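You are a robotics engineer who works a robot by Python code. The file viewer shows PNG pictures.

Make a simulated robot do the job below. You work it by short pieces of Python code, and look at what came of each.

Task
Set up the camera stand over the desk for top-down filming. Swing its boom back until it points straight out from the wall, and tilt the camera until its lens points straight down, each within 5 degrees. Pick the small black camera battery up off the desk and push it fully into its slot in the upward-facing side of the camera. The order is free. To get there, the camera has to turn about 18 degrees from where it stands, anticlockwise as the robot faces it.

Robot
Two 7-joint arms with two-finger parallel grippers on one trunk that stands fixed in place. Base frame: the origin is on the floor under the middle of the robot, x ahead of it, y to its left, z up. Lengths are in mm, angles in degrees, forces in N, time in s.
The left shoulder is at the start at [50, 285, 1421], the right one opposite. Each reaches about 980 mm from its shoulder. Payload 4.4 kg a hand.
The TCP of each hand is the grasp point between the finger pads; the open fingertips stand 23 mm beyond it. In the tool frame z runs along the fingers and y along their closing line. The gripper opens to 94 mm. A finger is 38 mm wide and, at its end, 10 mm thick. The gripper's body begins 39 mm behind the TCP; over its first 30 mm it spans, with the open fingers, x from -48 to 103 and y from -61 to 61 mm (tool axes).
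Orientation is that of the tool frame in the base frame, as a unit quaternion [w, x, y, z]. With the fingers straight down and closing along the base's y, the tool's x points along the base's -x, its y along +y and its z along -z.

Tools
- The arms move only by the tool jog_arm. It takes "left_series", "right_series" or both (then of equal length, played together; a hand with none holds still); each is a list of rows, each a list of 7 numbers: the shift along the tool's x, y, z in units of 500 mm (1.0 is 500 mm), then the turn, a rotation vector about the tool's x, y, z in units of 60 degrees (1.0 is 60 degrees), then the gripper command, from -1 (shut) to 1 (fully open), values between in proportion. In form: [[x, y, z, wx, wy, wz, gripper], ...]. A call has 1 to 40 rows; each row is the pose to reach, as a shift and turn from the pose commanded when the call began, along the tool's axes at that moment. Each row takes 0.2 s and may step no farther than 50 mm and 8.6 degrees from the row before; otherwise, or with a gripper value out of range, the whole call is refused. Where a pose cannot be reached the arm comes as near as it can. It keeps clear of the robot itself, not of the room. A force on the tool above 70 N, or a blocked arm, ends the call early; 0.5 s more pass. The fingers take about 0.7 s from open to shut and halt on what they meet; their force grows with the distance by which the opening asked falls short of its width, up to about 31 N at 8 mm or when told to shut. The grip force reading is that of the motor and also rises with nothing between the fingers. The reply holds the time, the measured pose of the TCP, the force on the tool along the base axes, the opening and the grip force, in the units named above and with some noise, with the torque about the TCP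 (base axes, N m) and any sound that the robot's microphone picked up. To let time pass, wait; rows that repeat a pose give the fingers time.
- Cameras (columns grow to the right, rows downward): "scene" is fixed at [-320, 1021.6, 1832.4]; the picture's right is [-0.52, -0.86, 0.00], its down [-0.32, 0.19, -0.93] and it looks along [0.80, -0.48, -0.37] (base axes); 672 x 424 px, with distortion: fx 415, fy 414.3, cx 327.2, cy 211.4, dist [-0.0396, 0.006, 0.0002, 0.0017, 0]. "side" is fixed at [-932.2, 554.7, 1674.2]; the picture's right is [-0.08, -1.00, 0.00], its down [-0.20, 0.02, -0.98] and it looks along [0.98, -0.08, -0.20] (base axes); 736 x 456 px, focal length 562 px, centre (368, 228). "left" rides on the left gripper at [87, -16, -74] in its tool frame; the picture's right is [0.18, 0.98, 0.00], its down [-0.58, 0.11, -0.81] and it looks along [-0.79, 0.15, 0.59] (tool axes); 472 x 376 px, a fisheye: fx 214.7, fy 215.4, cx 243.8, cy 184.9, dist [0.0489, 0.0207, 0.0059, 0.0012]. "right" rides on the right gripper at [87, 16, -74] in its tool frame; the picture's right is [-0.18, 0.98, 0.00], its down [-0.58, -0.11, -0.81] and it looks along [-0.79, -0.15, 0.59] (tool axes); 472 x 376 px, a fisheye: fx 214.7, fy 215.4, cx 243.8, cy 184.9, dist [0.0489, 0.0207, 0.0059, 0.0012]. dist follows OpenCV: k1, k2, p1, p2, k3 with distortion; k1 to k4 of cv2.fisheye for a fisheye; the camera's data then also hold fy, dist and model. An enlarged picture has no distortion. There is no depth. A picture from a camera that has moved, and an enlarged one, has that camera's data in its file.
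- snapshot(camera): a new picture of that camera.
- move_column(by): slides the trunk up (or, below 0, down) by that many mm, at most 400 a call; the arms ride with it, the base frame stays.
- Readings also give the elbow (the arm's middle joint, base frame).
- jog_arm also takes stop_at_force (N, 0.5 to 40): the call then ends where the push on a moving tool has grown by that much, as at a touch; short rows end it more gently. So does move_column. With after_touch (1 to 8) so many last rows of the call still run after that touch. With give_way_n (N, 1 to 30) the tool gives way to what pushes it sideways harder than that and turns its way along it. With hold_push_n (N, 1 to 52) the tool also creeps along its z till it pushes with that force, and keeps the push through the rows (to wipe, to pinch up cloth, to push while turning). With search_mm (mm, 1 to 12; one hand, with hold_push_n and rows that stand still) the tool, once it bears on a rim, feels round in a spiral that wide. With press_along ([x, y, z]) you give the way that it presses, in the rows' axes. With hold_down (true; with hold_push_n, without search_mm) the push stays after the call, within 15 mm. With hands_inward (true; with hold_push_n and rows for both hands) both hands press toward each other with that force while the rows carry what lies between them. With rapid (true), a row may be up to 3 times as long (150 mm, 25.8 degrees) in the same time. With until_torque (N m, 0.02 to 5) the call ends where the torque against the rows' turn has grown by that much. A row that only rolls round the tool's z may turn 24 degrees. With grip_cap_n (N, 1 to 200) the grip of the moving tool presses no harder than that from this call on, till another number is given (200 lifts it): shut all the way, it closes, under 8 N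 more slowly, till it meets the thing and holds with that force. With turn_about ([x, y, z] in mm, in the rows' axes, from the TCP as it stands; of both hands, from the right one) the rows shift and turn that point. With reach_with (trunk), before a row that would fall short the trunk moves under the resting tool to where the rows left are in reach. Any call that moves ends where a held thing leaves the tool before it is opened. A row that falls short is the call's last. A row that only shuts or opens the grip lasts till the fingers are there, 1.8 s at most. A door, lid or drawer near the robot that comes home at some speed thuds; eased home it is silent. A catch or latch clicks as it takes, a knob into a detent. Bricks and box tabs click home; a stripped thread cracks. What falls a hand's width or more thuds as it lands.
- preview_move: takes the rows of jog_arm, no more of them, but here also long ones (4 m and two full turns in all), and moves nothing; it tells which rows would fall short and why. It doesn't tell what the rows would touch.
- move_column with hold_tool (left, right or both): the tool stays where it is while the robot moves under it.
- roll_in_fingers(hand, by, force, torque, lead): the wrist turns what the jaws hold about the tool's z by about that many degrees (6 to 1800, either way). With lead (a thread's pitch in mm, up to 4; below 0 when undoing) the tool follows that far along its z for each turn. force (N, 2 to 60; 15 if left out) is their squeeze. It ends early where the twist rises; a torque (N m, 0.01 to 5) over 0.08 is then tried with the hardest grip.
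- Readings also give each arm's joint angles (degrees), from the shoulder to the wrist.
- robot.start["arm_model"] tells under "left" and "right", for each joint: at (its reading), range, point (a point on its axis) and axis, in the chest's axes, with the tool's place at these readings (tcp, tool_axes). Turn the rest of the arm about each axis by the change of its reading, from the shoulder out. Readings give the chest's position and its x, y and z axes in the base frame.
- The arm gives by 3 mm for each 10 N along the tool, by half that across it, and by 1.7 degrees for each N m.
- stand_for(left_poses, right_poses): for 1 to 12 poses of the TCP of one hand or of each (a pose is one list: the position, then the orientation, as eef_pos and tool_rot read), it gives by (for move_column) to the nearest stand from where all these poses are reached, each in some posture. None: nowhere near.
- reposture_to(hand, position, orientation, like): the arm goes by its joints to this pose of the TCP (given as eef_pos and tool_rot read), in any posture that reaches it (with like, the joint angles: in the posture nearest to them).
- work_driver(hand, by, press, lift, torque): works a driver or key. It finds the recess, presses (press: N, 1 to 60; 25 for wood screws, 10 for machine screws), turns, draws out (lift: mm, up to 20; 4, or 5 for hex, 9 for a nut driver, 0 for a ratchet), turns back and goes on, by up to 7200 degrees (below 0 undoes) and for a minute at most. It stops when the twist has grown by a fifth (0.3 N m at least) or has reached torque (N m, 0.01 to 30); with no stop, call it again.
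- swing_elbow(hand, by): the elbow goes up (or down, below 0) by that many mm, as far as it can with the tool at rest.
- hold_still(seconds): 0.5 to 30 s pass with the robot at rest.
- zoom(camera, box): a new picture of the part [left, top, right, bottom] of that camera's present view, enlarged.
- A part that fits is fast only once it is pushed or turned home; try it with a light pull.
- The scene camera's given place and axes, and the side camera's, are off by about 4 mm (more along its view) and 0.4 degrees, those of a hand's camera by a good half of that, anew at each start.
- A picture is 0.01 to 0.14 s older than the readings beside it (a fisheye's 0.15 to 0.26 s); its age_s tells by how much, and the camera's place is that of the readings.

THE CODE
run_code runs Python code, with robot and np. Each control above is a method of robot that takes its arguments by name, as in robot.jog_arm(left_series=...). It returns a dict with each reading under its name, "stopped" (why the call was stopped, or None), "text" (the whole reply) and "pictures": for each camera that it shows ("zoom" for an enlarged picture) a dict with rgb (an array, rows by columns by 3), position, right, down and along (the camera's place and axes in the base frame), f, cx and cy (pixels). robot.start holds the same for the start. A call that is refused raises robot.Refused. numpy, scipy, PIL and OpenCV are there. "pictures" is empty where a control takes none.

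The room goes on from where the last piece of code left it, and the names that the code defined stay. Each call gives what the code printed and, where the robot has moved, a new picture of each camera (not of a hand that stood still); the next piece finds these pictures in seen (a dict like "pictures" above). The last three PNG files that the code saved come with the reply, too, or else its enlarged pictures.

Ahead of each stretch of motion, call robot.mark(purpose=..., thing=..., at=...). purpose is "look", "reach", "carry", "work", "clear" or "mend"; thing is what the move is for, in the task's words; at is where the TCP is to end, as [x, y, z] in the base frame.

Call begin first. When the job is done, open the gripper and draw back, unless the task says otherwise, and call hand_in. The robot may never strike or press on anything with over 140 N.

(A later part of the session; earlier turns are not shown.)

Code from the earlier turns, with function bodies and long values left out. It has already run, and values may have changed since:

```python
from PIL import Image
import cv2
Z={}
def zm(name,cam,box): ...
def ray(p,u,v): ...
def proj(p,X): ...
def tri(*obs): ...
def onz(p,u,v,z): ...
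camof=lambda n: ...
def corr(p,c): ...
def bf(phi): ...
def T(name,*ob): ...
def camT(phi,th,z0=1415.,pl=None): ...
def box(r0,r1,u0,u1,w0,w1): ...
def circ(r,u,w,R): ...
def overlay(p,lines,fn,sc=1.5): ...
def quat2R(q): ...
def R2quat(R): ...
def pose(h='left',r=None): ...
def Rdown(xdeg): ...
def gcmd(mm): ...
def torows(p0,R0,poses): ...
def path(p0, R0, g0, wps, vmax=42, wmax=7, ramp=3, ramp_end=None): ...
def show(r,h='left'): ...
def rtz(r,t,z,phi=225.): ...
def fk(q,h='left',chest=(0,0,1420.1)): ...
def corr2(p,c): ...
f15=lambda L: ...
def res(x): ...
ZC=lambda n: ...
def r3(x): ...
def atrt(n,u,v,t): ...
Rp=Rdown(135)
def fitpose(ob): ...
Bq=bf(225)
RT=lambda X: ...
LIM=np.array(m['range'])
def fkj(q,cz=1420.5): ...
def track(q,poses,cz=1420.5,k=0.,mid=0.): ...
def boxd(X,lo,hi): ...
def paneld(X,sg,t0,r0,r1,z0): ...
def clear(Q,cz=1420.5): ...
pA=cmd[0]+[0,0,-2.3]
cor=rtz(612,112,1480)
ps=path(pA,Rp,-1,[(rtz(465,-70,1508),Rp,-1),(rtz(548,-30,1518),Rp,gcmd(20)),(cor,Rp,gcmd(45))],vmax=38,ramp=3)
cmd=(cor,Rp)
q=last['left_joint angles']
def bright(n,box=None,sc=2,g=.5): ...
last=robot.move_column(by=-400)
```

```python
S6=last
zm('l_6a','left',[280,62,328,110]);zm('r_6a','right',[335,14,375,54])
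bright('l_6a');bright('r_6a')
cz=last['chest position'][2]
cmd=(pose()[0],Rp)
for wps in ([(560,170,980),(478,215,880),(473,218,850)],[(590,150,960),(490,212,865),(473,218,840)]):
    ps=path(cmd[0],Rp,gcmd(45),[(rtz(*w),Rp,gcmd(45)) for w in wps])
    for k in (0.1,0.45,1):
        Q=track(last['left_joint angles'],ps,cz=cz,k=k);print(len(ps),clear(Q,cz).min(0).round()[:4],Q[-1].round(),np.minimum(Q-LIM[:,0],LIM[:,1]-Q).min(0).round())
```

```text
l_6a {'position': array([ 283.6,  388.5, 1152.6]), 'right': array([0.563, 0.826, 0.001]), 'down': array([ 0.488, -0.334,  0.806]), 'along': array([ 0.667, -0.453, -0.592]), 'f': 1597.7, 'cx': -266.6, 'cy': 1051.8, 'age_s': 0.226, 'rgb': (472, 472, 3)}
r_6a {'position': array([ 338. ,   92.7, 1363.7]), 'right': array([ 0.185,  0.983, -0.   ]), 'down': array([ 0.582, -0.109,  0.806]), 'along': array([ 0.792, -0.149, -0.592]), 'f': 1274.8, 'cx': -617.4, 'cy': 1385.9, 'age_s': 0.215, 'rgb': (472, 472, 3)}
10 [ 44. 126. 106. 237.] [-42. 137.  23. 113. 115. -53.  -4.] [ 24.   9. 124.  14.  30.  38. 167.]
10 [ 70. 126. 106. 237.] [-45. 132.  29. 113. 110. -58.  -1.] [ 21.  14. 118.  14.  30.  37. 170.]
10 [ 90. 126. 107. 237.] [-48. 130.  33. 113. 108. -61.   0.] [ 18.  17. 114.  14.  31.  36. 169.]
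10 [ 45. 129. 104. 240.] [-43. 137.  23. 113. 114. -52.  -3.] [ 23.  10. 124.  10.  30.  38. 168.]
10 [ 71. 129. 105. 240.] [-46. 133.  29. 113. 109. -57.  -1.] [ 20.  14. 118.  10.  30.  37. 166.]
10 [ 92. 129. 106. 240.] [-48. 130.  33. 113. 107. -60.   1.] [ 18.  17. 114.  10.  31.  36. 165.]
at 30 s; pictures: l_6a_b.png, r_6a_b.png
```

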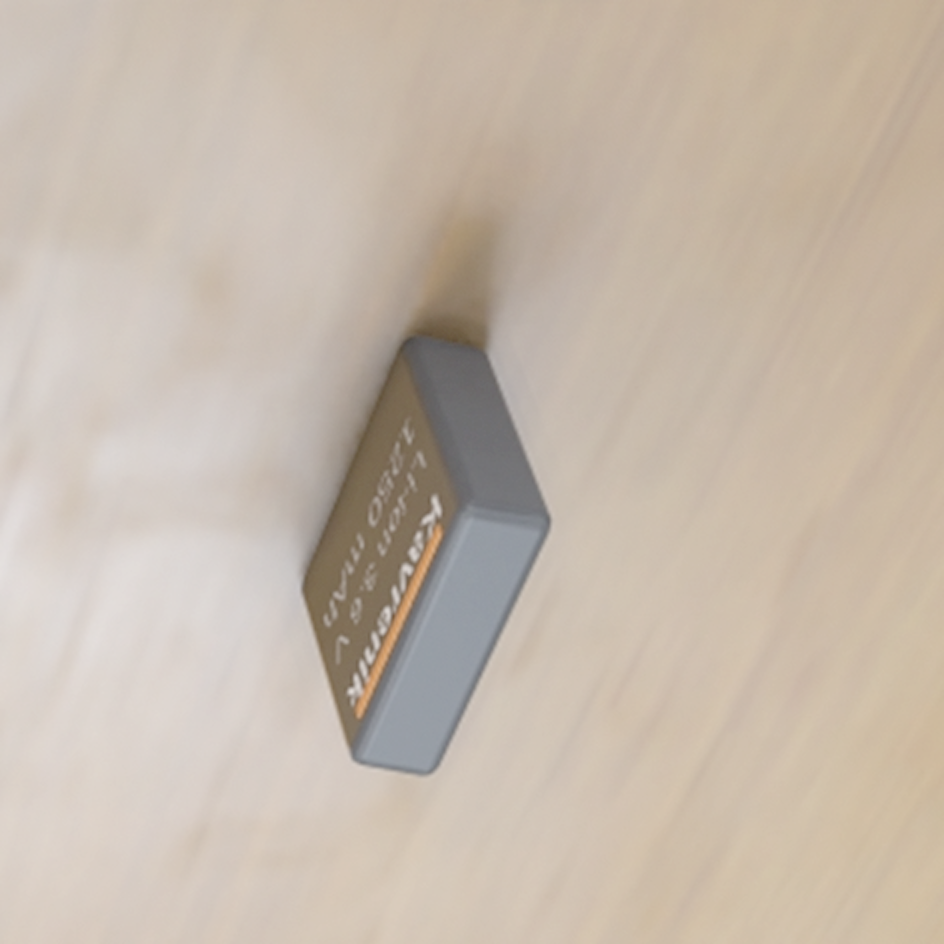

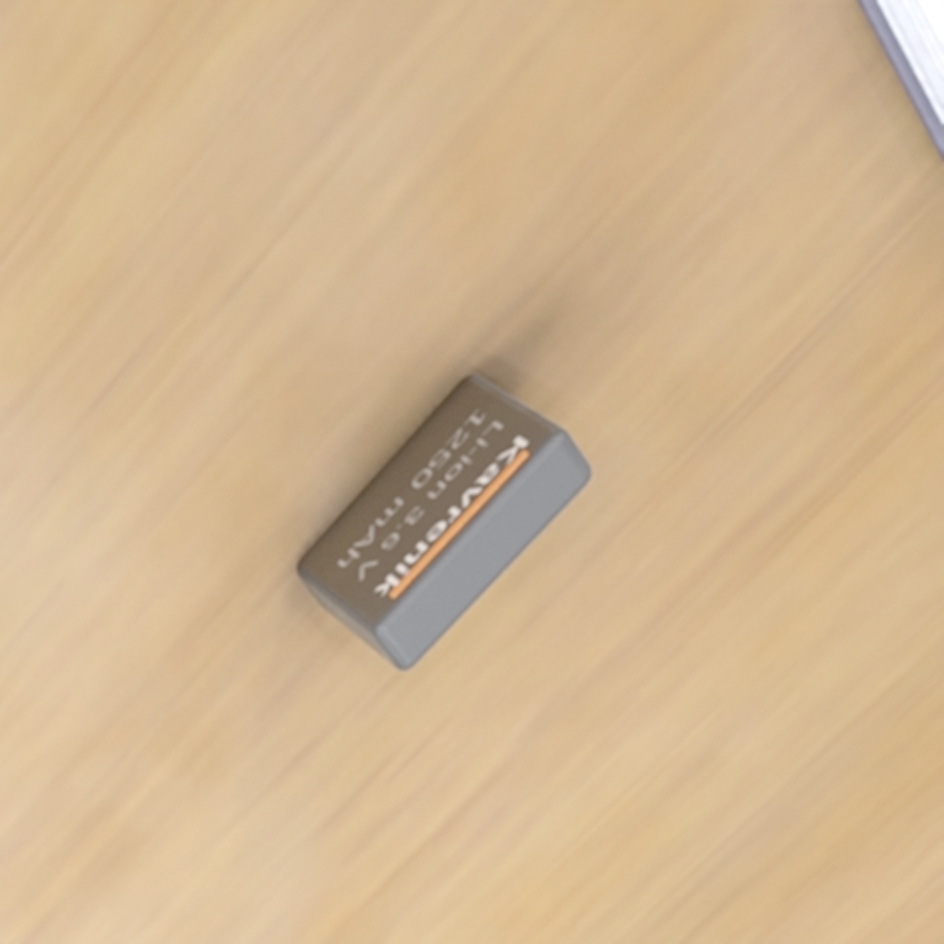

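```python
h2=lambda u,v:((u+.5)/2-.5,(v+.5)/2-.5)
cs=[tri((ZC('l_6a'),*h2(*a)),(ZC('r_6a'),*h2(*b))) for a,b in[((463,505),(566,430)),((553,516),(595,473)),((433,777),(403,674)),((350,763),(371,631))]]
for X,e in cs:print(RT(X),e)
cb=np.mean([X for X,_ in cs],0);print(cb,RT(cb))
for a,b in[((408,336),(471,372)),((299,586),(294,571))]:print(RT(tri((ZC('l_6a'),*h2(*a)),(ZC('r_6a'),*h2(*b)))[0]))
rb,tb,_=RT(cb)[0]
pre=rtz(rb,tb+8,832)
ps=path(cmd[0],Rp,gcmd(45),[(rtz(580,160,965),Rp,gcmd(45)),(rtz(rb+12,tb+4,865),Rp,gcmd(45)),(pre,Rp,gcmd(45))],vmax=36)
robot.mark(purpose='reach',thing='camera battery',at=list(rtz(rb,tb+8,788)))
last=robot.jog_arm(left_series=torows(*cmd,ps));show(last);cmd=(pre,Rp);S7=last
print(clear([last['left_joint angles']],last['chest position'][2]),RT(pose()[0]))
zm('l_7a','left',[200,40,300,140]);bright('l_7a')
```

```text
[[478.427 194.07  776.374]] [1.138 1.138]
[[467.149 193.9   774.831]] [1.504 1.504]
[[467.02  227.848 774.747]] [1.633 1.633]
[[478.22  227.821 775.057]] [1.59 1.59]
[524.083 367.612 775.252] [[472.704 210.91  775.252]]
[[477.709 194.158 734.284]]
[[477.531 227.84  733.333]]
stopped None t 32.7
  left_eef_pos [530.8, 360.7, 831.3]
  left_tool_rot [0.001, 0.382, 0.924, 0.001]
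  left_wrist_force [-0.3, -0.5, -0.1]
  left_torque [0.03, -0.02, 0.02]
  left_finger_gap 45.1
  left_gripper_force 0.1
  left_joint angles [-44.7, 136.3, 24.4, 112.9, 112.3, -52.9, -1.9]
  left_elbow [280.0, 572.0, 1226.4]
  left joints allow a turn about the tool's z of [170.0, -180.0]
  chest position [-1.0, -1.1, 1019.6]
[[ 65.509 344.157 293.501 330.204 562.489]] [[472.842 220.547 831.3  ]]
l_7a {'position': array([457.5, 412.1, 904.4]), 'right': array([0.563, 0.827, 0.   ]), 'down': array([ 0.488, -0.333,  0.807]), 'along': array([ 0.667, -0.454, -0.59 ]), 'f': 819.7, 'cx': 207.4, 'cy': 644.9, 'age_s': 0.238, 'rgb': (472, 472, 3)}
at 33 s; pictures: scene, left, side, l_7a_b.png
```

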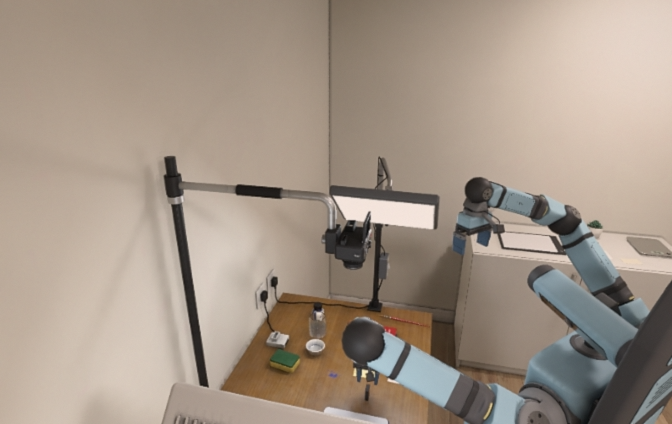

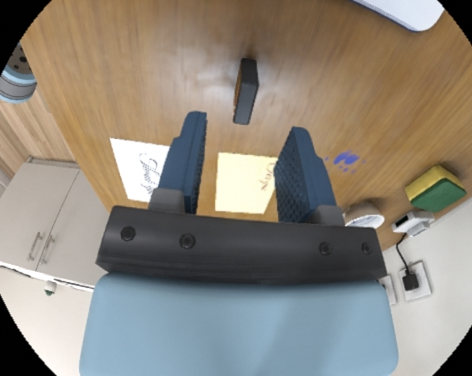

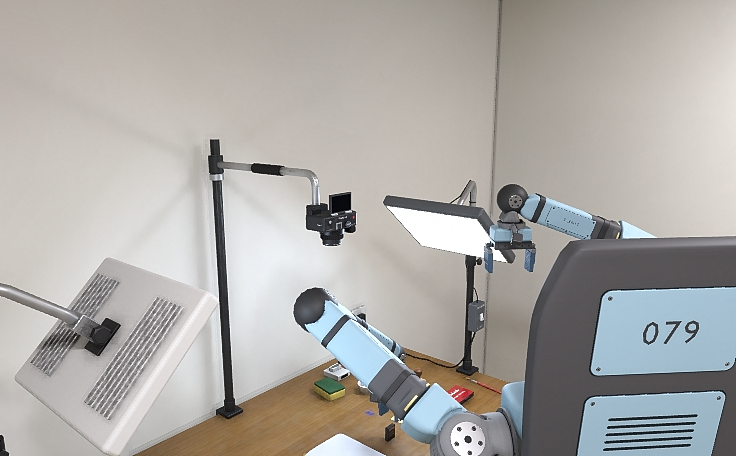

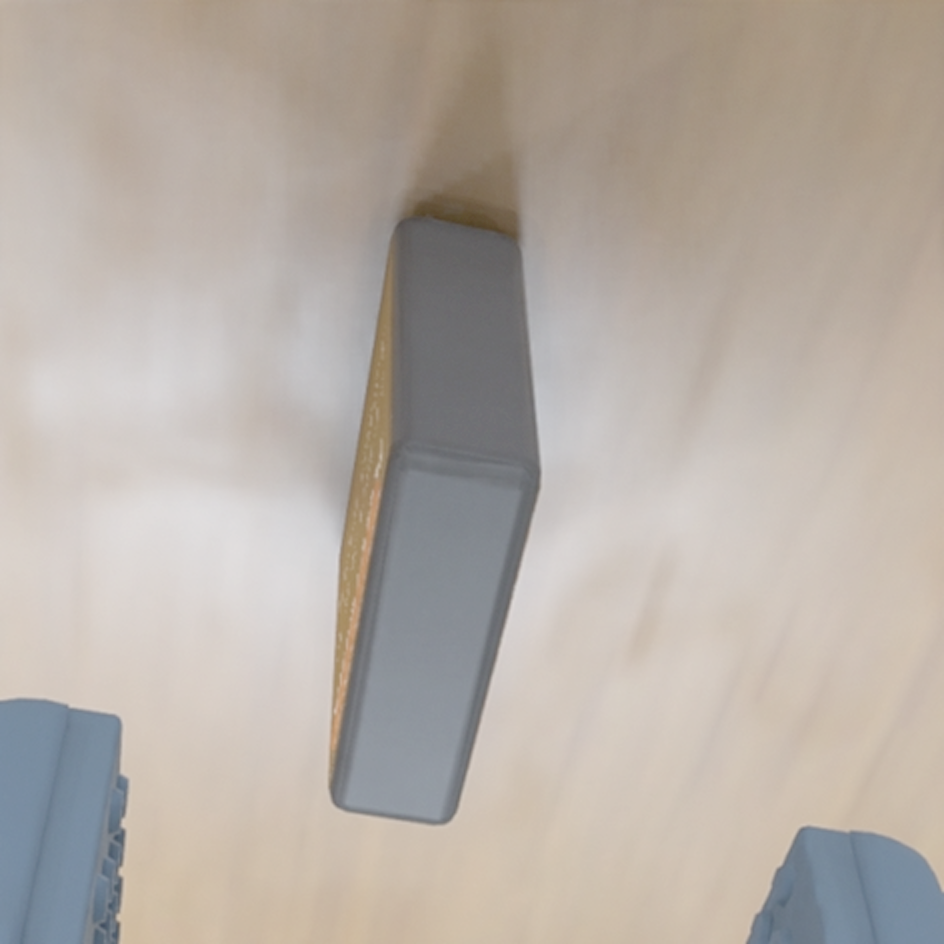

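```python
a6=[(463,505),(553,516),(433,777),(350,763)];a7=[(392,442),(543,466),(452,828),(327,808)]
cs=[tri((ZC('l_6a'),*h2(*a)),(ZC('l_7a'),*h2(*b))) for a,b in zip(a6,a7)]
for X,e in cs:print(RT(X),e)
print('bottom',RT(tri((ZC('l_6a'),*h2(408,334)),(ZC('l_7a'),*h2(397,211)))[0]),RT(tri((ZC('l_6a'),*h2(484,346)),(ZC('l_7a'),*h2(521,235)))[0]))
for z in (775,777,779):print(z,RT(np.mean([onz(ZC('l_7a'),*h2(*b),z) for b in a7],0)))
p,R=pose()
for uv in[(120,714),(802,826)]:
    o_,d=ray(ZC('l_7a'),*h2(*uv));o_=R.T@(o_-p);d=R.T@d;print('tip',o_+d*(23-o_[2])/d[2], o_)
zm('sd_7','side',[360,390,420,450]);bright('sd_7',sc=1.5)
for z in(770,775,780):print(z,proj(ZC('sd_7'),rtz(472.7,211,z))*1.5)
```

```text
[[479.483 192.021 781.924]] [0.012 0.012]
[[468.161 191.931 781.002]] [0.189 0.189]
[[468.285 224.817 781.839]] [0.096 0.096]
[[479.547 224.523 782.341]] [0.068 0.068]
bottom [[479.37  191.471 742.675]] [[467.787 192.953 738.146]]
775 [[473.014 212.706 775.   ]]
777 [[473.267 211.441 777.   ]]
779 [[473.519 210.177 779.   ]]
tip [ 20.94  -23.172  23.   ] [ 87.876 -15.848 -70.539]
tip [20.701 23.948 23.   ] [ 87.876 -15.848 -70.539]
sd_7 {'position': array([-932.2,  554.7, 1674.2]), 'right': array([-0.084, -0.997,  0.   ]), 'down': array([-0.202,  0.017, -0.979]), 'along': array([ 0.976, -0.082, -0.203]), 'f': 4267.7, 'cx': 200.8, 'cy': -1231.2, 'age_s': 0.028, 'rgb': (456, 736, 3)}
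770 [[552.516 442.64 ]]
775 [[552.642 424.763]]
780 [[552.768 406.864]]
at 33 s; pictures: sd_7_b.png
```

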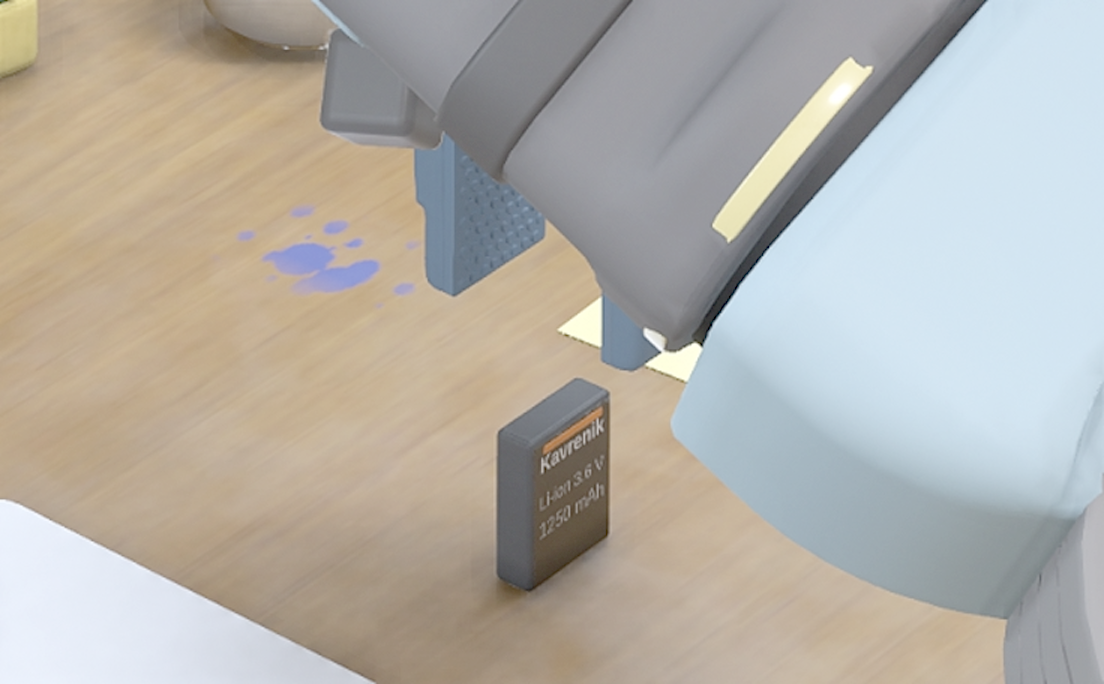

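```python
gp=cmd[0]+Bq[0]*1.0-Bq[1]*2.3+[0,0,-45]
ps=path(cmd[0],Rp,gcmd(45),[(gp,Rp,gcmd(26))],vmax=18,ramp=2)
ps.append((gp,Rp,-1))
last=robot.jog_arm(left_series=torows(*cmd,ps),grip_cap_n=31);show(last);cmd=(gp,Rp);S8=last
print(RT(pose()[0]))
zm('l_8a','left',[205,60,295,150]);bright('l_8a');zm('sd_8','side',[360,390,420,450]);bright('sd_8',sc=1.5)
```

```text
stopped None t 34.4
  left_eef_pos [526.9, 362.0, 787.6]
  left_tool_rot [0.001, 0.38, 0.925, 0.0]
  left_wrist_force [0.2, 0.3, 0.7]
  left_torque [0.06, 0.0, 0.0]
  left_finger_gap 11.2
  left_gripper_force 31.1
  left_joint angles [-49.6, 137.5, 23.5, 112.5, 108.7, -48.2, 0.6]
  left_elbow [302.0, 561.2, 1209.6]
  left joints allow a turn about the tool's z of [170.0, -170.0]
  chest position [-1.1, -1.1, 1019.6]
[[474.681 216.87  787.6  ]]
l_8a {'position': array([455.1, 410. , 860. ]), 'right': array([0.562, 0.827, 0.003]), 'down': array([ 0.489, -0.335,  0.806]), 'along': array([ 0.667, -0.451, -0.592]), 'f': 965.9, 'cx': 203.7, 'cy': 629.3, 'age_s': 0.253, 'rgb': (472, 472, 3)}
sd_8 {'position': array([-932.2,  554.7, 1674.2]), 'right': array([-0.084, -0.997,  0.   ]), 'down': array([-0.202,  0.017, -0.979]), 'along': array([ 0.976, -0.082, -0.203]), 'f': 4267.7, 'cx': 200.8, 'cy': -1231.2, 'age_s': 0.043, 'rgb': (456, 736, 3)}
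at 34 s; pictures: scene, left, side, l_8a_b.png, sd_8_b.png
```

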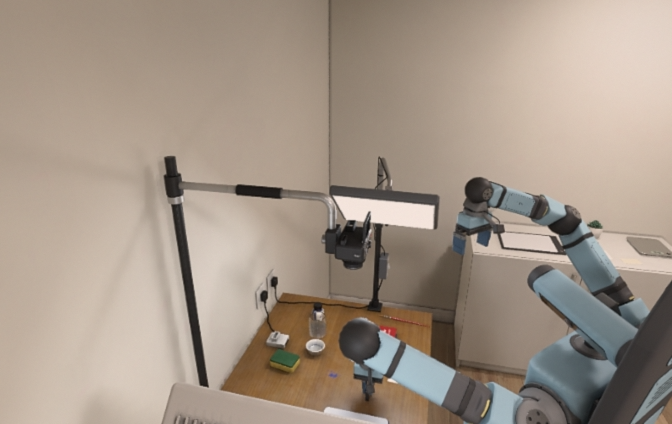

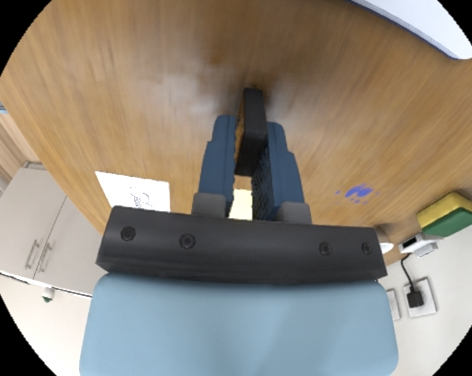

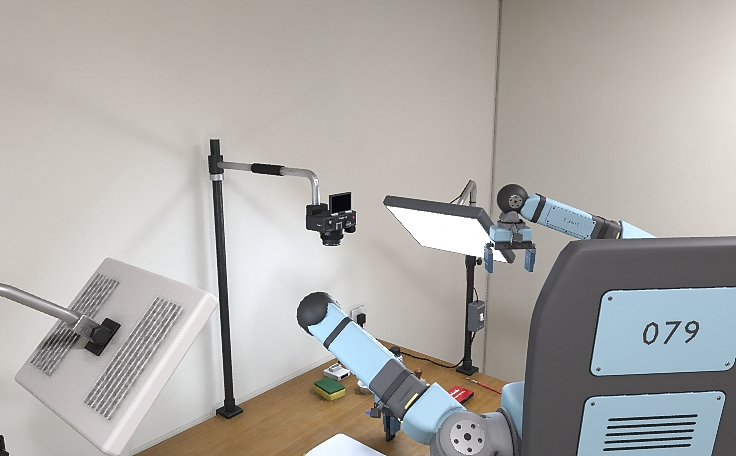

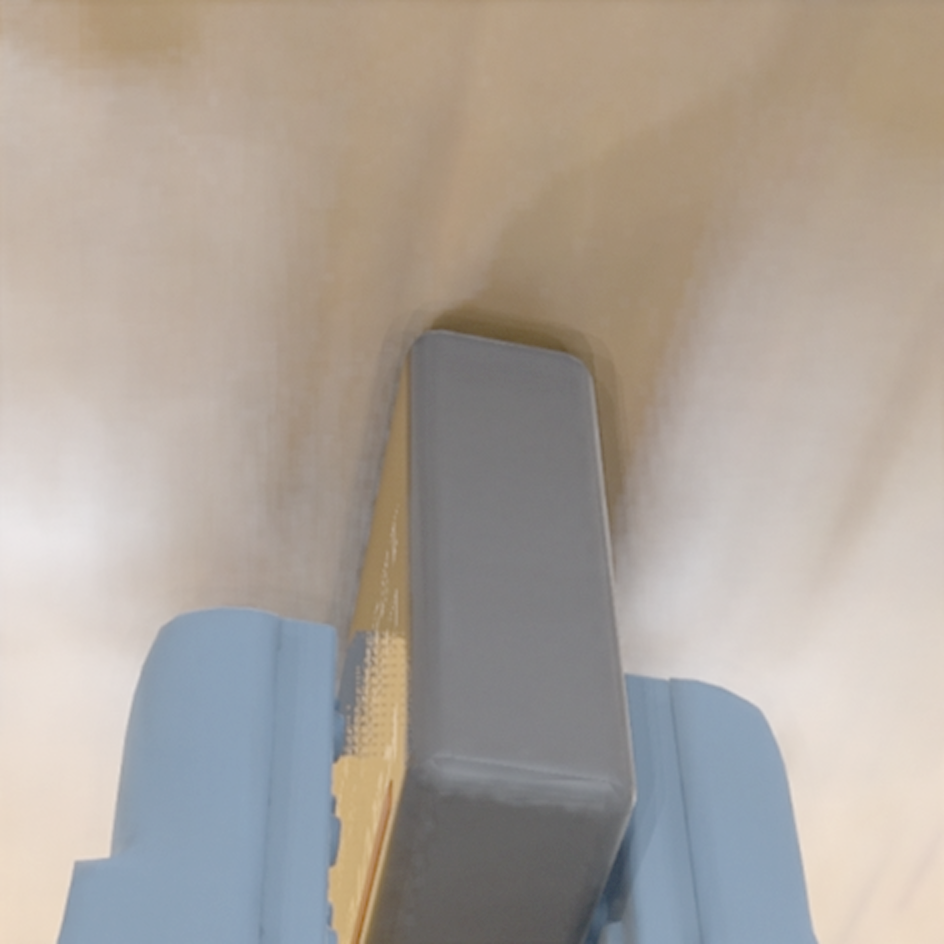

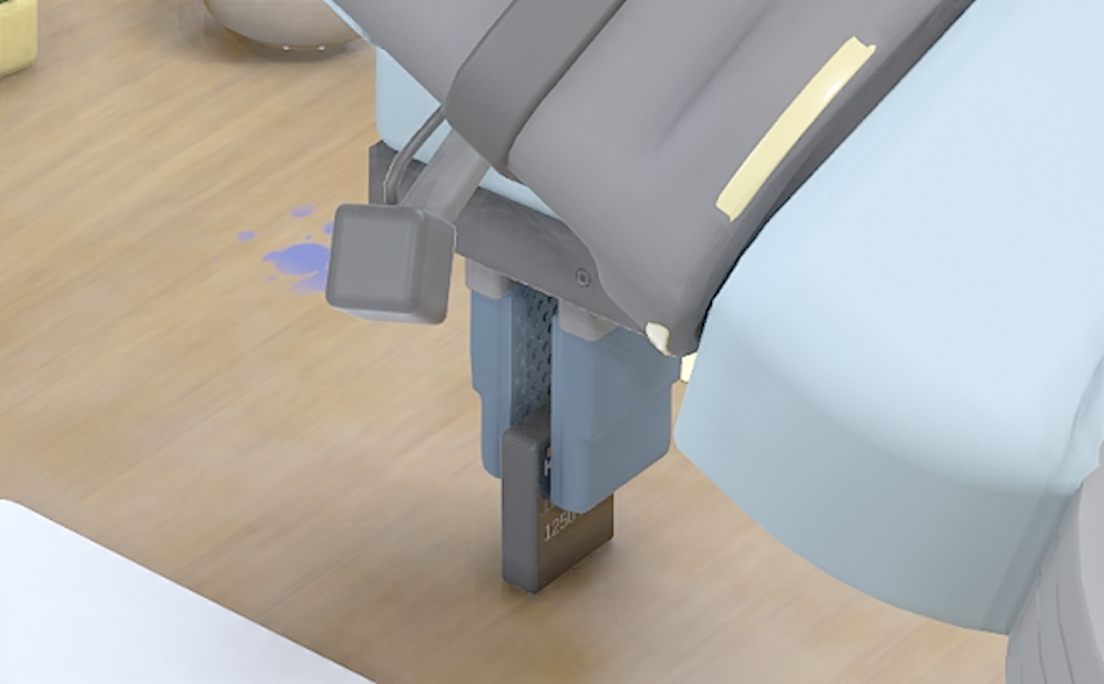

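```python
cz=last['chest position'][2]
cor2=rtz(612,112,1060)
ps=path(cmd[0],Rp,-1,[(cmd[0]+Bq[0]*4+[0,0,40],Rp,-1),(rtz(575,150,915),Rp,-1),(cor2,Rp,-1)],vmax=36)
ok=True
for k in (0,0.2,0.45,1):
    Q=track(last['left_joint angles'],ps,cz=cz,k=k);c=clear(Q,cz).min(0)
    cc=np.array([clear([Q[-1]],cz+d)[0] for d in range(0,401,20)]).min(0)
    print(len(ps),c.round()[:4],Q[-1].round(),np.minimum(Q-LIM[:,0],LIM[:,1]-Q).min(0).round(),cc.round()[:4]);ok&=c[:4].min()>35
print(robot.preview_move(left_series=torows(*cmd,ps))['text'],ok)
if ok:
    robot.mark(purpose='carry',thing='camera battery',at=list(rtz(440,43,1481)))
    last=robot.jog_arm(left_series=torows(*cmd,ps));show(last);cmd=(cor2,Rp)
    cz=last['chest position'][2]
    print('column',np.array([clear([last['left_joint angles']],cz+d)[0] for d in range(0,401,20)]).min(0).round()[:4])
```

```text
13 [ 63. 135. 110. 249.] [ -1. 126.  25. 132. 131. -81.   2.] [ 18.  10. 122.   9.  33.  34. 166.] [ 68.  63.  85. 199.]
13 [ 71. 135. 121. 249.] [ -5. 123.  29. 132. 129. -84.   5.] [ 17.  10. 118.   9.  35.  31. 164.] [ 60.  63.  83. 199.]
13 [ 80. 135. 130. 249.] [ -7. 120.  33. 132. 128. -86.   7.] [ 17.  11. 114.   9.  36.  29. 163.] [ 55.  63.  83. 199.]
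13 [ 86. 135. 143. 249.] [-11. 118.  38. 132. 126. -89.   8.] [ 16.  12. 109.   9.  38.  26. 162.] [ 50.  63.  84. 199.]
every row is in reach True
stopped None t 37.4
  left_eef_pos [356.4, 339.0, 1060.8]
  left_tool_rot [0.001, 0.38, 0.925, 0.0]
  left_wrist_force [0.3, -0.8, 0.1]
  left_torque [-0.02, 0.0, 0.02]
  left_finger_gap 11.2
  left_gripper_force 30.8
  left_joint angles [-4.2, 122.9, 28.5, 132.1, 129.0, -83.4, 4.7]
  left_elbow [83.7, 632.3, 1255.0]
  left joints allow a turn about the tool's z of [190.0, -180.0]
  chest position [1.2, -0.2, 1020.3]
column [ 61.  62.  83. 199.]
at 37 s; pictures: scene, left, side
```

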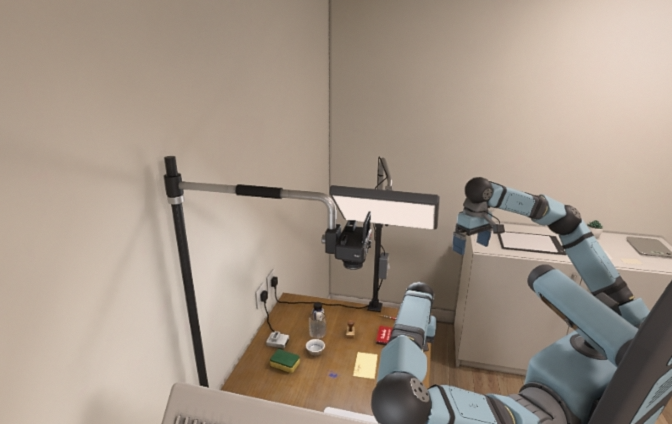

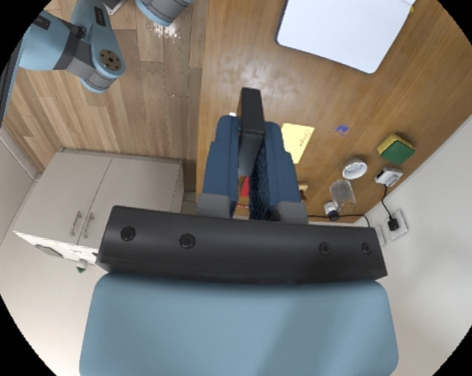

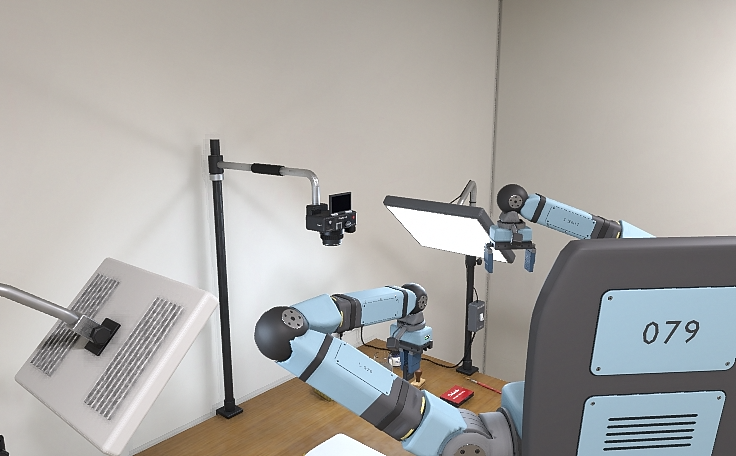

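```python
last=robot.move_column(by=400);show(last)
cz=last['chest position'][2]
p0=pose()[0]
Rs=Rdown(135.4)
pre=rtz(440,44,1522,225.4)
ps=path(p0,Rp,-1,[(rtz(535,98,1530),Rp,-1),(rtz(455,72,1545),Rs,-1),(pre,Rs,-1)],vmax=34)
Q=track(last['left_joint angles'],ps,cz=cz,k=.45);print(clear(Q,cz).round(),np.array([RT(p)[0] for p,_,_ in ps]).round(),Q[-1])
print(robot.preview_move(left_series=torows(p0,Rp,ps))['text'])
last=robot.jog_arm(left_series=torows(p0,Rp,ps));show(last);cmd=(pre,Rs);S9=last
print(RT(pose()[0]))
zm('l_9a','left',[205,50,295,140]);bright('l_9a');zm('sc_9','scene',[325,195,385,245]);bright('sc_9',sc=1.5)
```

```text
stopped None t 42.9
  left_eef_pos [355.8, 339.6, 1459.2]
  left_tool_rot [0.001, 0.38, 0.925, 0.0]
  left_wrist_force [0.5, -0.1, -0.2]
  left_torque [0.01, -0.03, -0.02]
  left_finger_gap 11.2
  left_gripper_force 31.4
  left_joint angles [-4.6, 122.4, 29.2, 132.1, 128.8, -83.9, 5.0]
  left_elbow [85.7, 635.5, 1650.0]
  chest position [0.4, -0.1, 1419.6]
[[139.  86. 245. 239. 143.]
 [144.  85. 244. 245. 143.]
 [150.  85. 243. 255. 147.]
 [154.  77. 241. 268. 159.]
 [145.  63. 238. 279. 179.]
 [135.  55. 238. 288. 203.]
 [125.  53. 235. 299. 230.]
 [113.  36. 221. 312. 256.]
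 [101.  23. 207. 317. 270.]
 [ 96.  18. 203. 319. 275.]] [[ 607.  111. 1465.]
 [ 597.  110. 1480.]
 [ 579.  108. 1501.]
 [ 555.  103. 1520.]
 [ 527.   96. 1533.]
 [ 497.   90. 1540.]
 [ 467.   80. 1544.]
 [ 447.   63. 1540.]
 [ 441.   52. 1527.]
 [ 440.   47. 1522.]] [  1.019 117.336  18.204 108.011 122.184 -97.93  -20.078]
every row is in reach
stopped None t 45.4
  left_eef_pos [432.0, 506.5, 1523.2]
  left_tool_rot [0.001, 0.38, 0.925, 0.0]
  left_wrist_force [0.5, -0.4, -0.1]
  left_torque [0.0, 0.01, 0.01]
  left_finger_gap 11.2
  left_gripper_force 31.0
  left_joint angles [-1.6, 114.4, 23.1, 108.0, 120.1, -100.8, -18.6]
  left_elbow [74.2, 666.2, 1601.4]
  left joints allow a turn about the tool's z of [160.0, -210.0]
  chest position [0.5, -0.3, 1419.6]
[[ 439.608   47.588 1523.2  ]]
l_9a {'position': array([ 359.8,  557.4, 1597.4]), 'right': array([0.563, 0.827, 0.   ]), 'down': array([ 0.488, -0.333,  0.807]), 'along': array([ 0.667, -0.454, -0.591]), 'f': 934.9, 'cx': 204.2, 'cy': 669.1, 'age_s': 0.254, 'rgb': (472, 472, 3)}
sc_9 {'position': array([-320. , 1021.6, 1832.4]), 'right': array([-0.517, -0.856,  0.   ]), 'down': array([-0.316,  0.191, -0.929]), 'along': array([ 0.795, -0.48 , -0.369]), 'f': 3499.0, 'cx': 101.4, 'cy': 138.3, 'age_s': 0.052, 'rgb': (422, 672, 3)}
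at 45 s; pictures: scene, right, left, side, l_9a_b.png, sc_9_b.png
```

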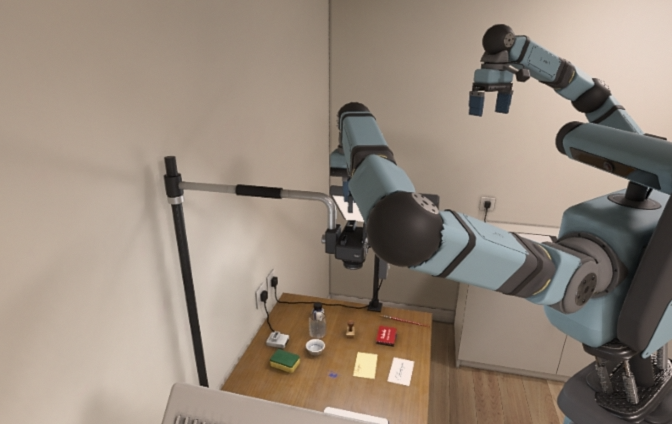

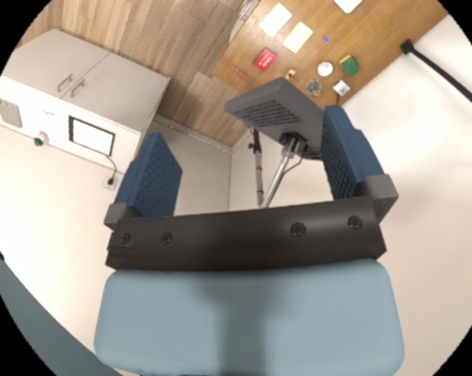

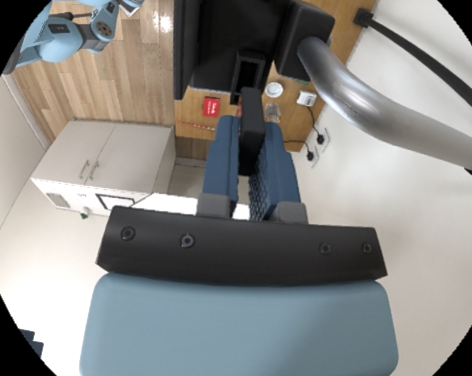

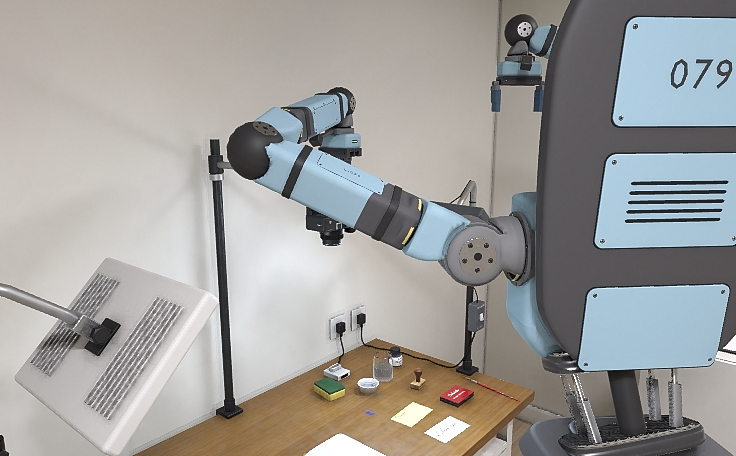

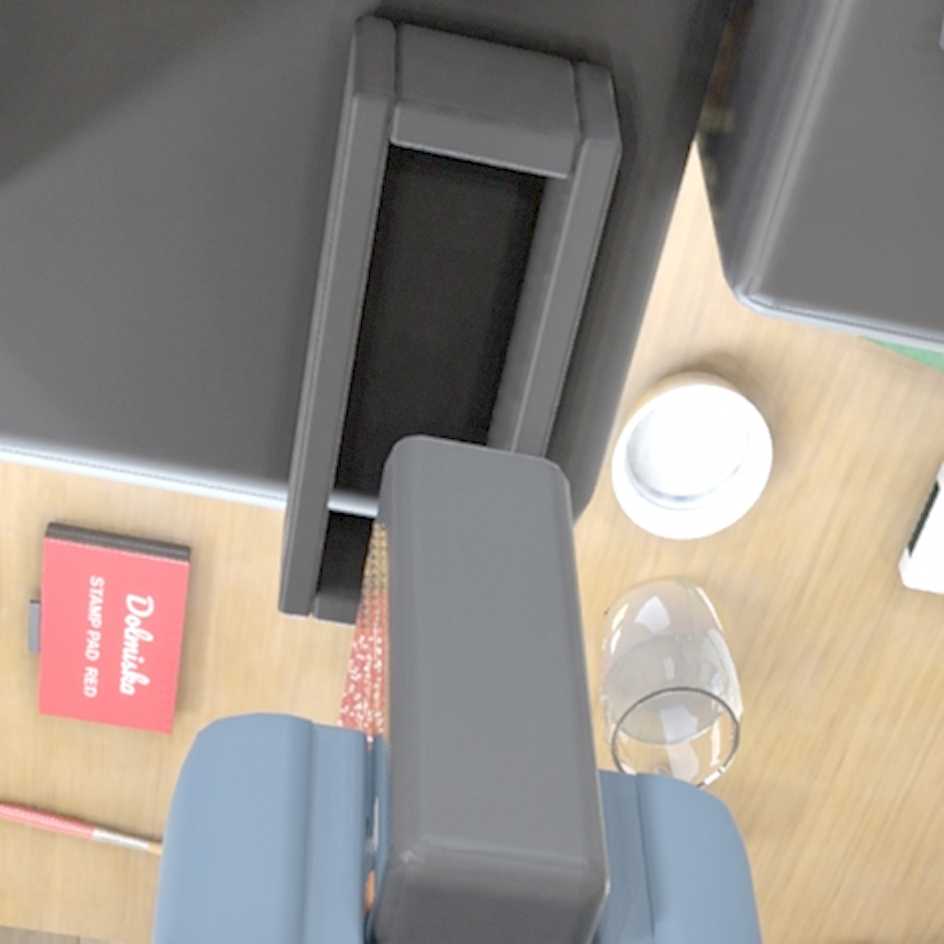

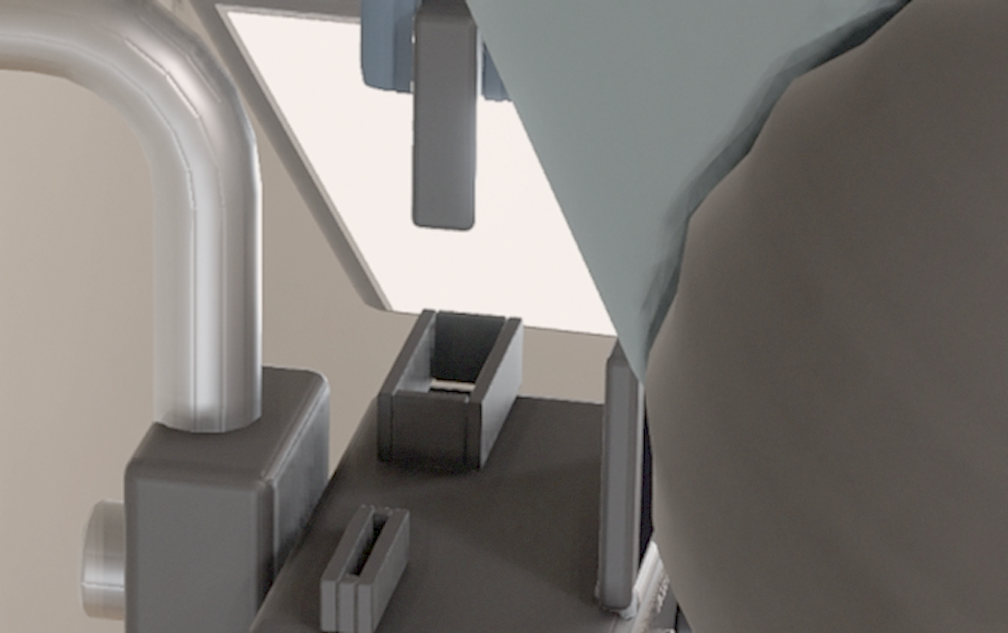

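```python
h15=lambda u,v:f15([(u,v)])[0]
L9,S9c=ZC('l_9a'),ZC('sc_9')
for nm,a,b in[('out r+ t-',(353,93),(481,402)),('out r- t-',(622,142),(378,392)),('out r+ t+',(279,612),(524,318)),('bat r+ bot',(388,432),(473,231)),('bat r- bot',(568,462),(412,226))]:
    X,e=tri((L9,*h2(*a)),(S9c,*h15(*b)));print(nm,RT(X),e)
for z in (1444,1445.5,1447):
    print(z,[RT(onz(L9,*h2(*a),z))[0,:2].round(1).tolist() for a in[(353,93),(622,142),(279,612),(391,143),(569,178),(313,614),(510,448),(548,455)]])
# l_5a front view of the slot's far corners
L5=ZC('l_5a')
print('front',RT(tri((L5,*h2(634,887)),(L9,*h2(279,612)))[0]),tri((L5,*h2(634,887)),(L9,*h2(279,612)))[1])
p,R=pose()
def totool(c,uv,z=None,x=None):
    o_,d=ray(c,*uv);o_=R.T@(o_-p);d=R.T@d
    return o_+d*((z-o_[2])/d[2] if z is not None else (x-o_[0])/d[0])
for x in(23,24,25,26):print(x,[totool(L9,h2(*a),x=x).round(1).tolist() for a in[(388,432),(568,462),(386,845),(608,872)]])
print('tips',totool(L9,h2(365,733),z=23),totool(L9,h2(636,772),z=23),totool(L9,h2(314,724),z=23))
```

```text
out r+ t- [[ 449.177   15.389 1446.827]] [0.21 0.21]
out r- t- [[ 429.994   14.792 1447.125]] [0.384 0.384]
out r+ t+ [[ 449.221   56.799 1446.396]] [0.421 0.421]
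bat r+ bot [[ 445.397   22.946 1477.037]] [0.46 0.46]
bat r- bot [[ 433.87    22.683 1477.122]] [0.769 0.769]
1444 [[448.8, 16.4], [429.1, 15.9], [448.7, 58.2], [445.6, 19.1], [432.3, 18.9], [445.7, 57.9], [431.9, 39.7], [428.6, 39.7]]
1445.5 [[448.9, 15.8], [429.3, 15.3], [448.8, 57.3], [445.7, 18.5], [432.5, 18.4], [445.8, 56.9], [432.1, 39.0], [428.9, 39.0]]
1447 [[449.0, 15.3], [429.6, 14.8], [448.8, 56.3], [445.8, 17.9], [432.7, 17.8], [445.9, 55.9], [432.3, 38.2], [429.2, 38.2]]
front [[ 448.792   56.407 1447.449]] [0.345 0.345]
23 [[23.0, -4.9, 49.6], [23.0, 7.3, 49.9], [23.0, -4.8, 7.8], [23.0, 7.4, 8.2]]
24 [[24.0, -5.1, 47.7], [24.0, 7.0, 48.0], [24.0, -4.9, 6.6], [24.0, 7.1, 7.0]]
25 [[25.0, -5.3, 45.8], [25.0, 6.6, 46.1], [25.0, -5.1, 5.3], [25.0, 6.7, 5.7]]
26 [[26.0, -5.4, 43.9], [26.0, 6.3, 44.2], [26.0, -5.3, 4.1], [26.0, 6.3, 4.5]]
tips [18.764 -5.413 23.   ] [18.967 11.217 23.   ] [18.841 -8.485 23.   ]
at 45 s; pictures: none, as the robot has not moved
```

```python
t1=cmd[0]-Bq[1]*3.5-Bq[0]*0.4+[0,0,-27]
ps=path(cmd[0],Rs,-1,[(t1,Rs,-1)],vmax=8,ramp=2)
last=robot.jog_arm(left_series=torows(*cmd,ps),stop_at_force=4);show(last);cmd=(t1,Rs);S10=last
print(RT(pose()[0]))
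zm('l_10','left',[220,65,285,130]);bright('l_10');zm('sc_10','scene',[332,205,372,240]);bright('sc_10',sc=1.5)
```

```text
stopped None t 47.0
  left_eef_pos [429.5, 510.4, 1496.0]
  left_tool_rot [0.001, 0.38, 0.925, 0.0]
  left_wrist_force [0.1, 0.1, -0.1]
  left_torque [0.01, -0.02, 0.01]
  left_finger_gap 11.2
  left_gripper_force 31.0
  left_joint angles [-1.0, 111.5, 21.0, 110.5, 117.4, -99.7, -17.7]
  left_elbow [68.9, 674.0, 1578.9]
  left joints allow a turn about the tool's z of [160.0, -210.0]
  chest position [0.5, -0.0, 1419.6]
[[ 438.618   43.063 1496.   ]]
l_10 {'position': array([ 355.6,  559.5, 1569.7]), 'right': array([0.561, 0.828, 0.001]), 'down': array([ 0.489, -0.332,  0.807]), 'along': array([ 0.668, -0.452, -0.591]), 'f': 1322.6, 'cx': 175.6, 'cy': 815.3, 'age_s': 0.239, 'rgb': (472, 472, 3)}
sc_10 {'position': array([-320. , 1021.6, 1832.4]), 'right': array([-0.517, -0.856,  0.   ]), 'down': array([-0.316,  0.191, -0.929]), 'along': array([ 0.795, -0.48 , -0.369]), 'f': 5002.3, 'cx': 37.0, 'cy': 76.8, 'age_s': 0.037, 'rgb': (422, 672, 3)}
at 47 s; pictures: scene, left, side, l_10_b.png, sc_10_b.png
```

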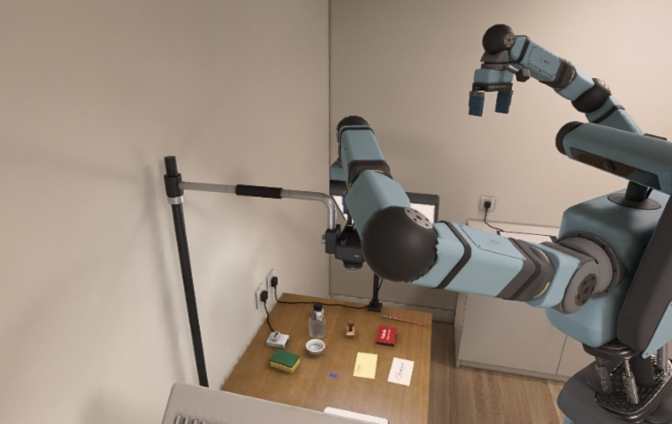

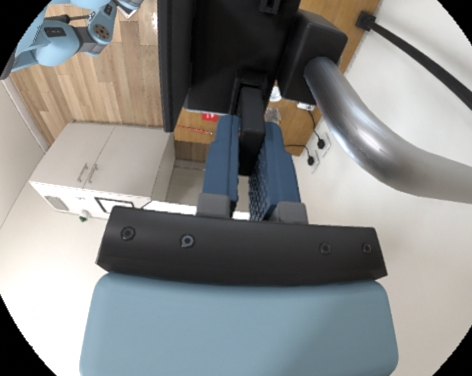

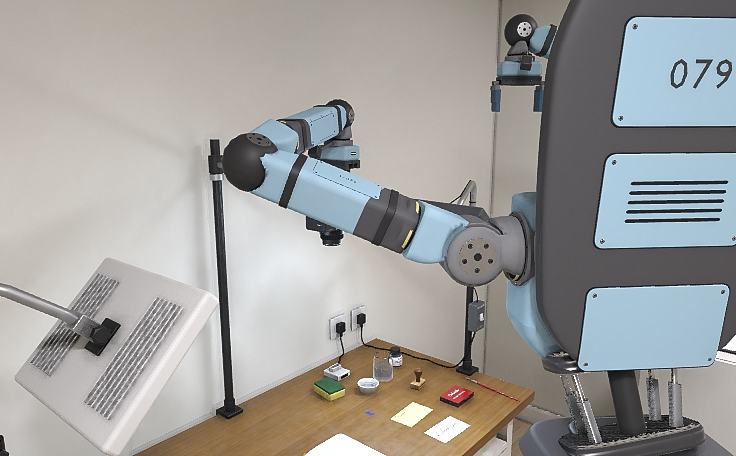

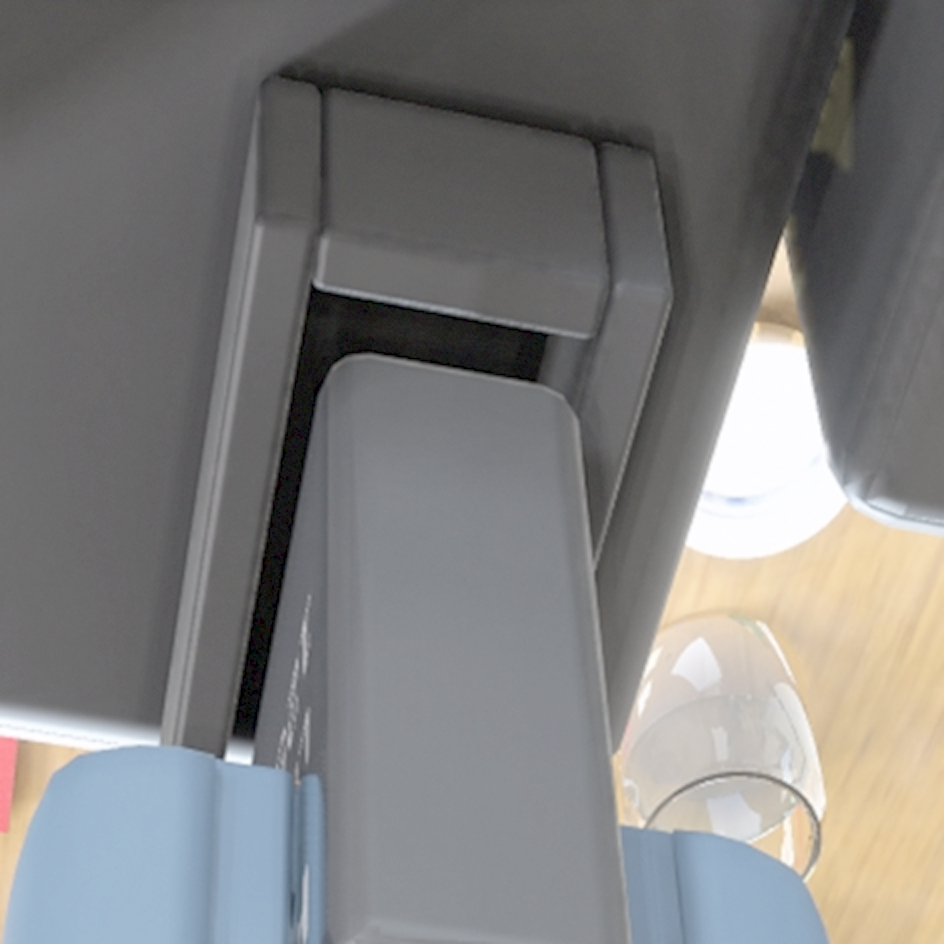

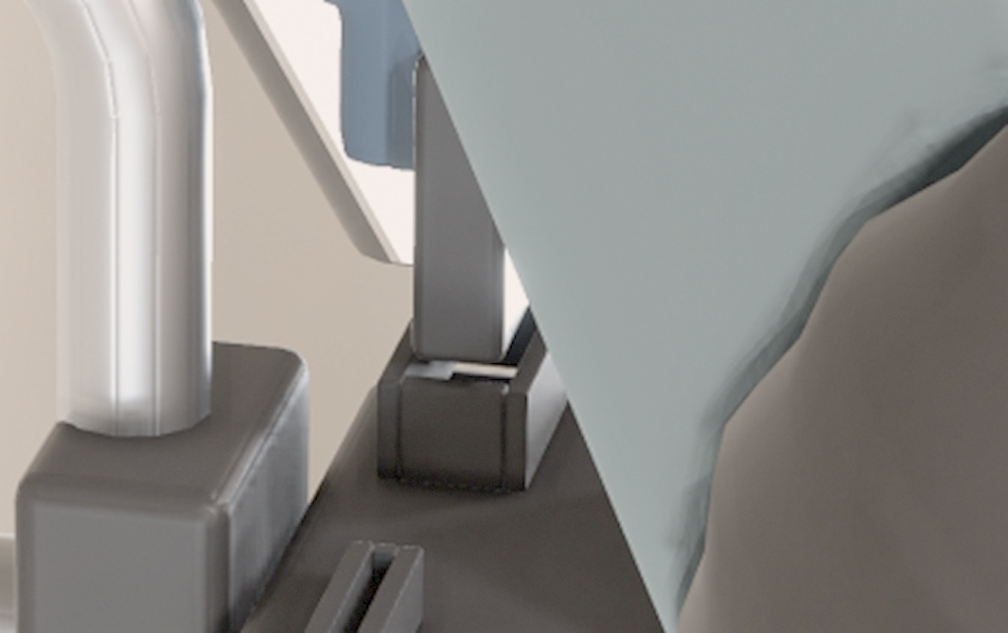

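```python
La,Sa=ZC('l_10'),ZC('sc_10')
for nm,a,b in[('out r+ t-',(253,222),(527,394)),('out r- t-',(674,287),(378,384)),('in r+',(312,285),(507,384)),('in r-',(598,338),(405,375)),('bat r+ bot',(323,347),(503,364)),('bat r- bot',(577,390),(411,357))]:
    X,e=tri((La,*h2(*a)),(Sa,*h15(*b)));print(nm,RT(X),e)
# outer walls at the far end against the battery's side
print([RT(onz(La,*h2(*a),1446.8))[0,:2].round(1).tolist() for a in[(312,285),(598,338),(233,735)]])
```

```text
out r+ t- [[ 449.982   14.241 1447.303]] [0.194 0.194]
out r- t- [[ 430.717   13.796 1446.829]] [0.163 0.163]
in r+ [[ 446.944   16.455 1447.421]] [0.177 0.177]
in r- [[ 433.618   16.518 1447.238]] [0.123 0.123]
bat r+ bot [[ 446.093   18.129 1449.4  ]] [0.208 0.208]
bat r- bot [[ 434.171   18.1   1449.117]] [0.247 0.247]
[[447.1, 16.8], [433.7, 16.7], [447.0, 40.9]]
at 47 s; pictures: none, as the robot has not moved
```

```python
b=cmd[0]-Bq[1]*0.3+Bq[0]*0.1
ps=[(b+[0,0,-d],Rs,-1) for d in (1.5,3,5,7,9,11,12.5,14,15,16,17,18,19,20)]
robot.mark(purpose='work',thing='camera battery',at=list(b+[0,0,-17]))
last=robot.jog_arm(left_series=torows(*cmd,ps),stop_at_force=6);print(last['text']);S11=last
print(RT(pose()[0]))
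zm('l_11','left',[215,70,290,145]);bright('l_11');zm('sc_11','scene',[315,205,385,275]);bright('sc_11',sc=1.5)
```

```text
time_s: 48.4
left_eef_pos: [427.1, 509.2, 1493.6]
left_tool_rot: [0.001, 0.38, 0.925, 0.0]
left_wrist_force: [0.5, -0.8, 1.2]
left_torque: [0.03, 0.0, 0.01]
left_finger_gap: 11.2
left_gripper_force: 31.1
left_joint angles: [-0.9, 111.3, 20.8, 110.8, 117.2, -99.7, -17.6]
left_elbow: [73.2, 672.5, 1577.6]
right_eef_pos: [425.6, 77.4, 1688.9]
right_tool_rot: [-0.001, 0.0, 1.0, 0.0]
right_wrist_force: [0.1, -0.1, 0.9]
right_torque: [0.01, -0.03, 0.0]
right_finger_gap: 94.0
right_gripper_force: 0.1
right_joint angles: [131.5, 3.3, -79.4, 74.7, -50.9, 110.0, -97.4]
right_elbow: [364.3, -287.5, 1702.2]
left joints allow a turn about the tool's z of: [160.0, -210.0]
trunk travel left (down, up): [-500.0, 64.0]
chest position: [0.3, -0.2, 1419.6]
chest axes: [[1.0, 0.0, 0.0001], [0.0, 1.0, 0.0001], [-0.0001, -0.0001, 1.0]]
stopped in row 5 (left hand): the force on the tool changed by as much as was asked; the commanded pose now lies on the row's line, as far along as the tool got
[[ 441.164   42.214 1493.6  ]]
l_11 {'position': array([ 356.1,  559.6, 1567.7]), 'right': array([0.562, 0.827, 0.004]), 'down': array([ 0.487, -0.335,  0.807]), 'along': array([ 0.668, -0.452, -0.591]), 'f': 1177.1, 'cx': 182.6, 'cy': 692.0, 'age_s': 0.23, 'rgb': (472, 472, 3)}
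sc_11 {'position': array([-320. , 1021.6, 1832.4]), 'right': array([-0.517, -0.856,  0.   ]), 'down': array([-0.316,  0.191, -0.929]), 'along': array([ 0.795, -0.48 , -0.369]), 'f': 2498.2, 'cx': 198.7, 'cy': 38.3, 'age_s': 0.028, 'rgb': (422, 672, 3)}
at 48 s; pictures: scene, side, l_11_b.png, sc_11_b.png
```

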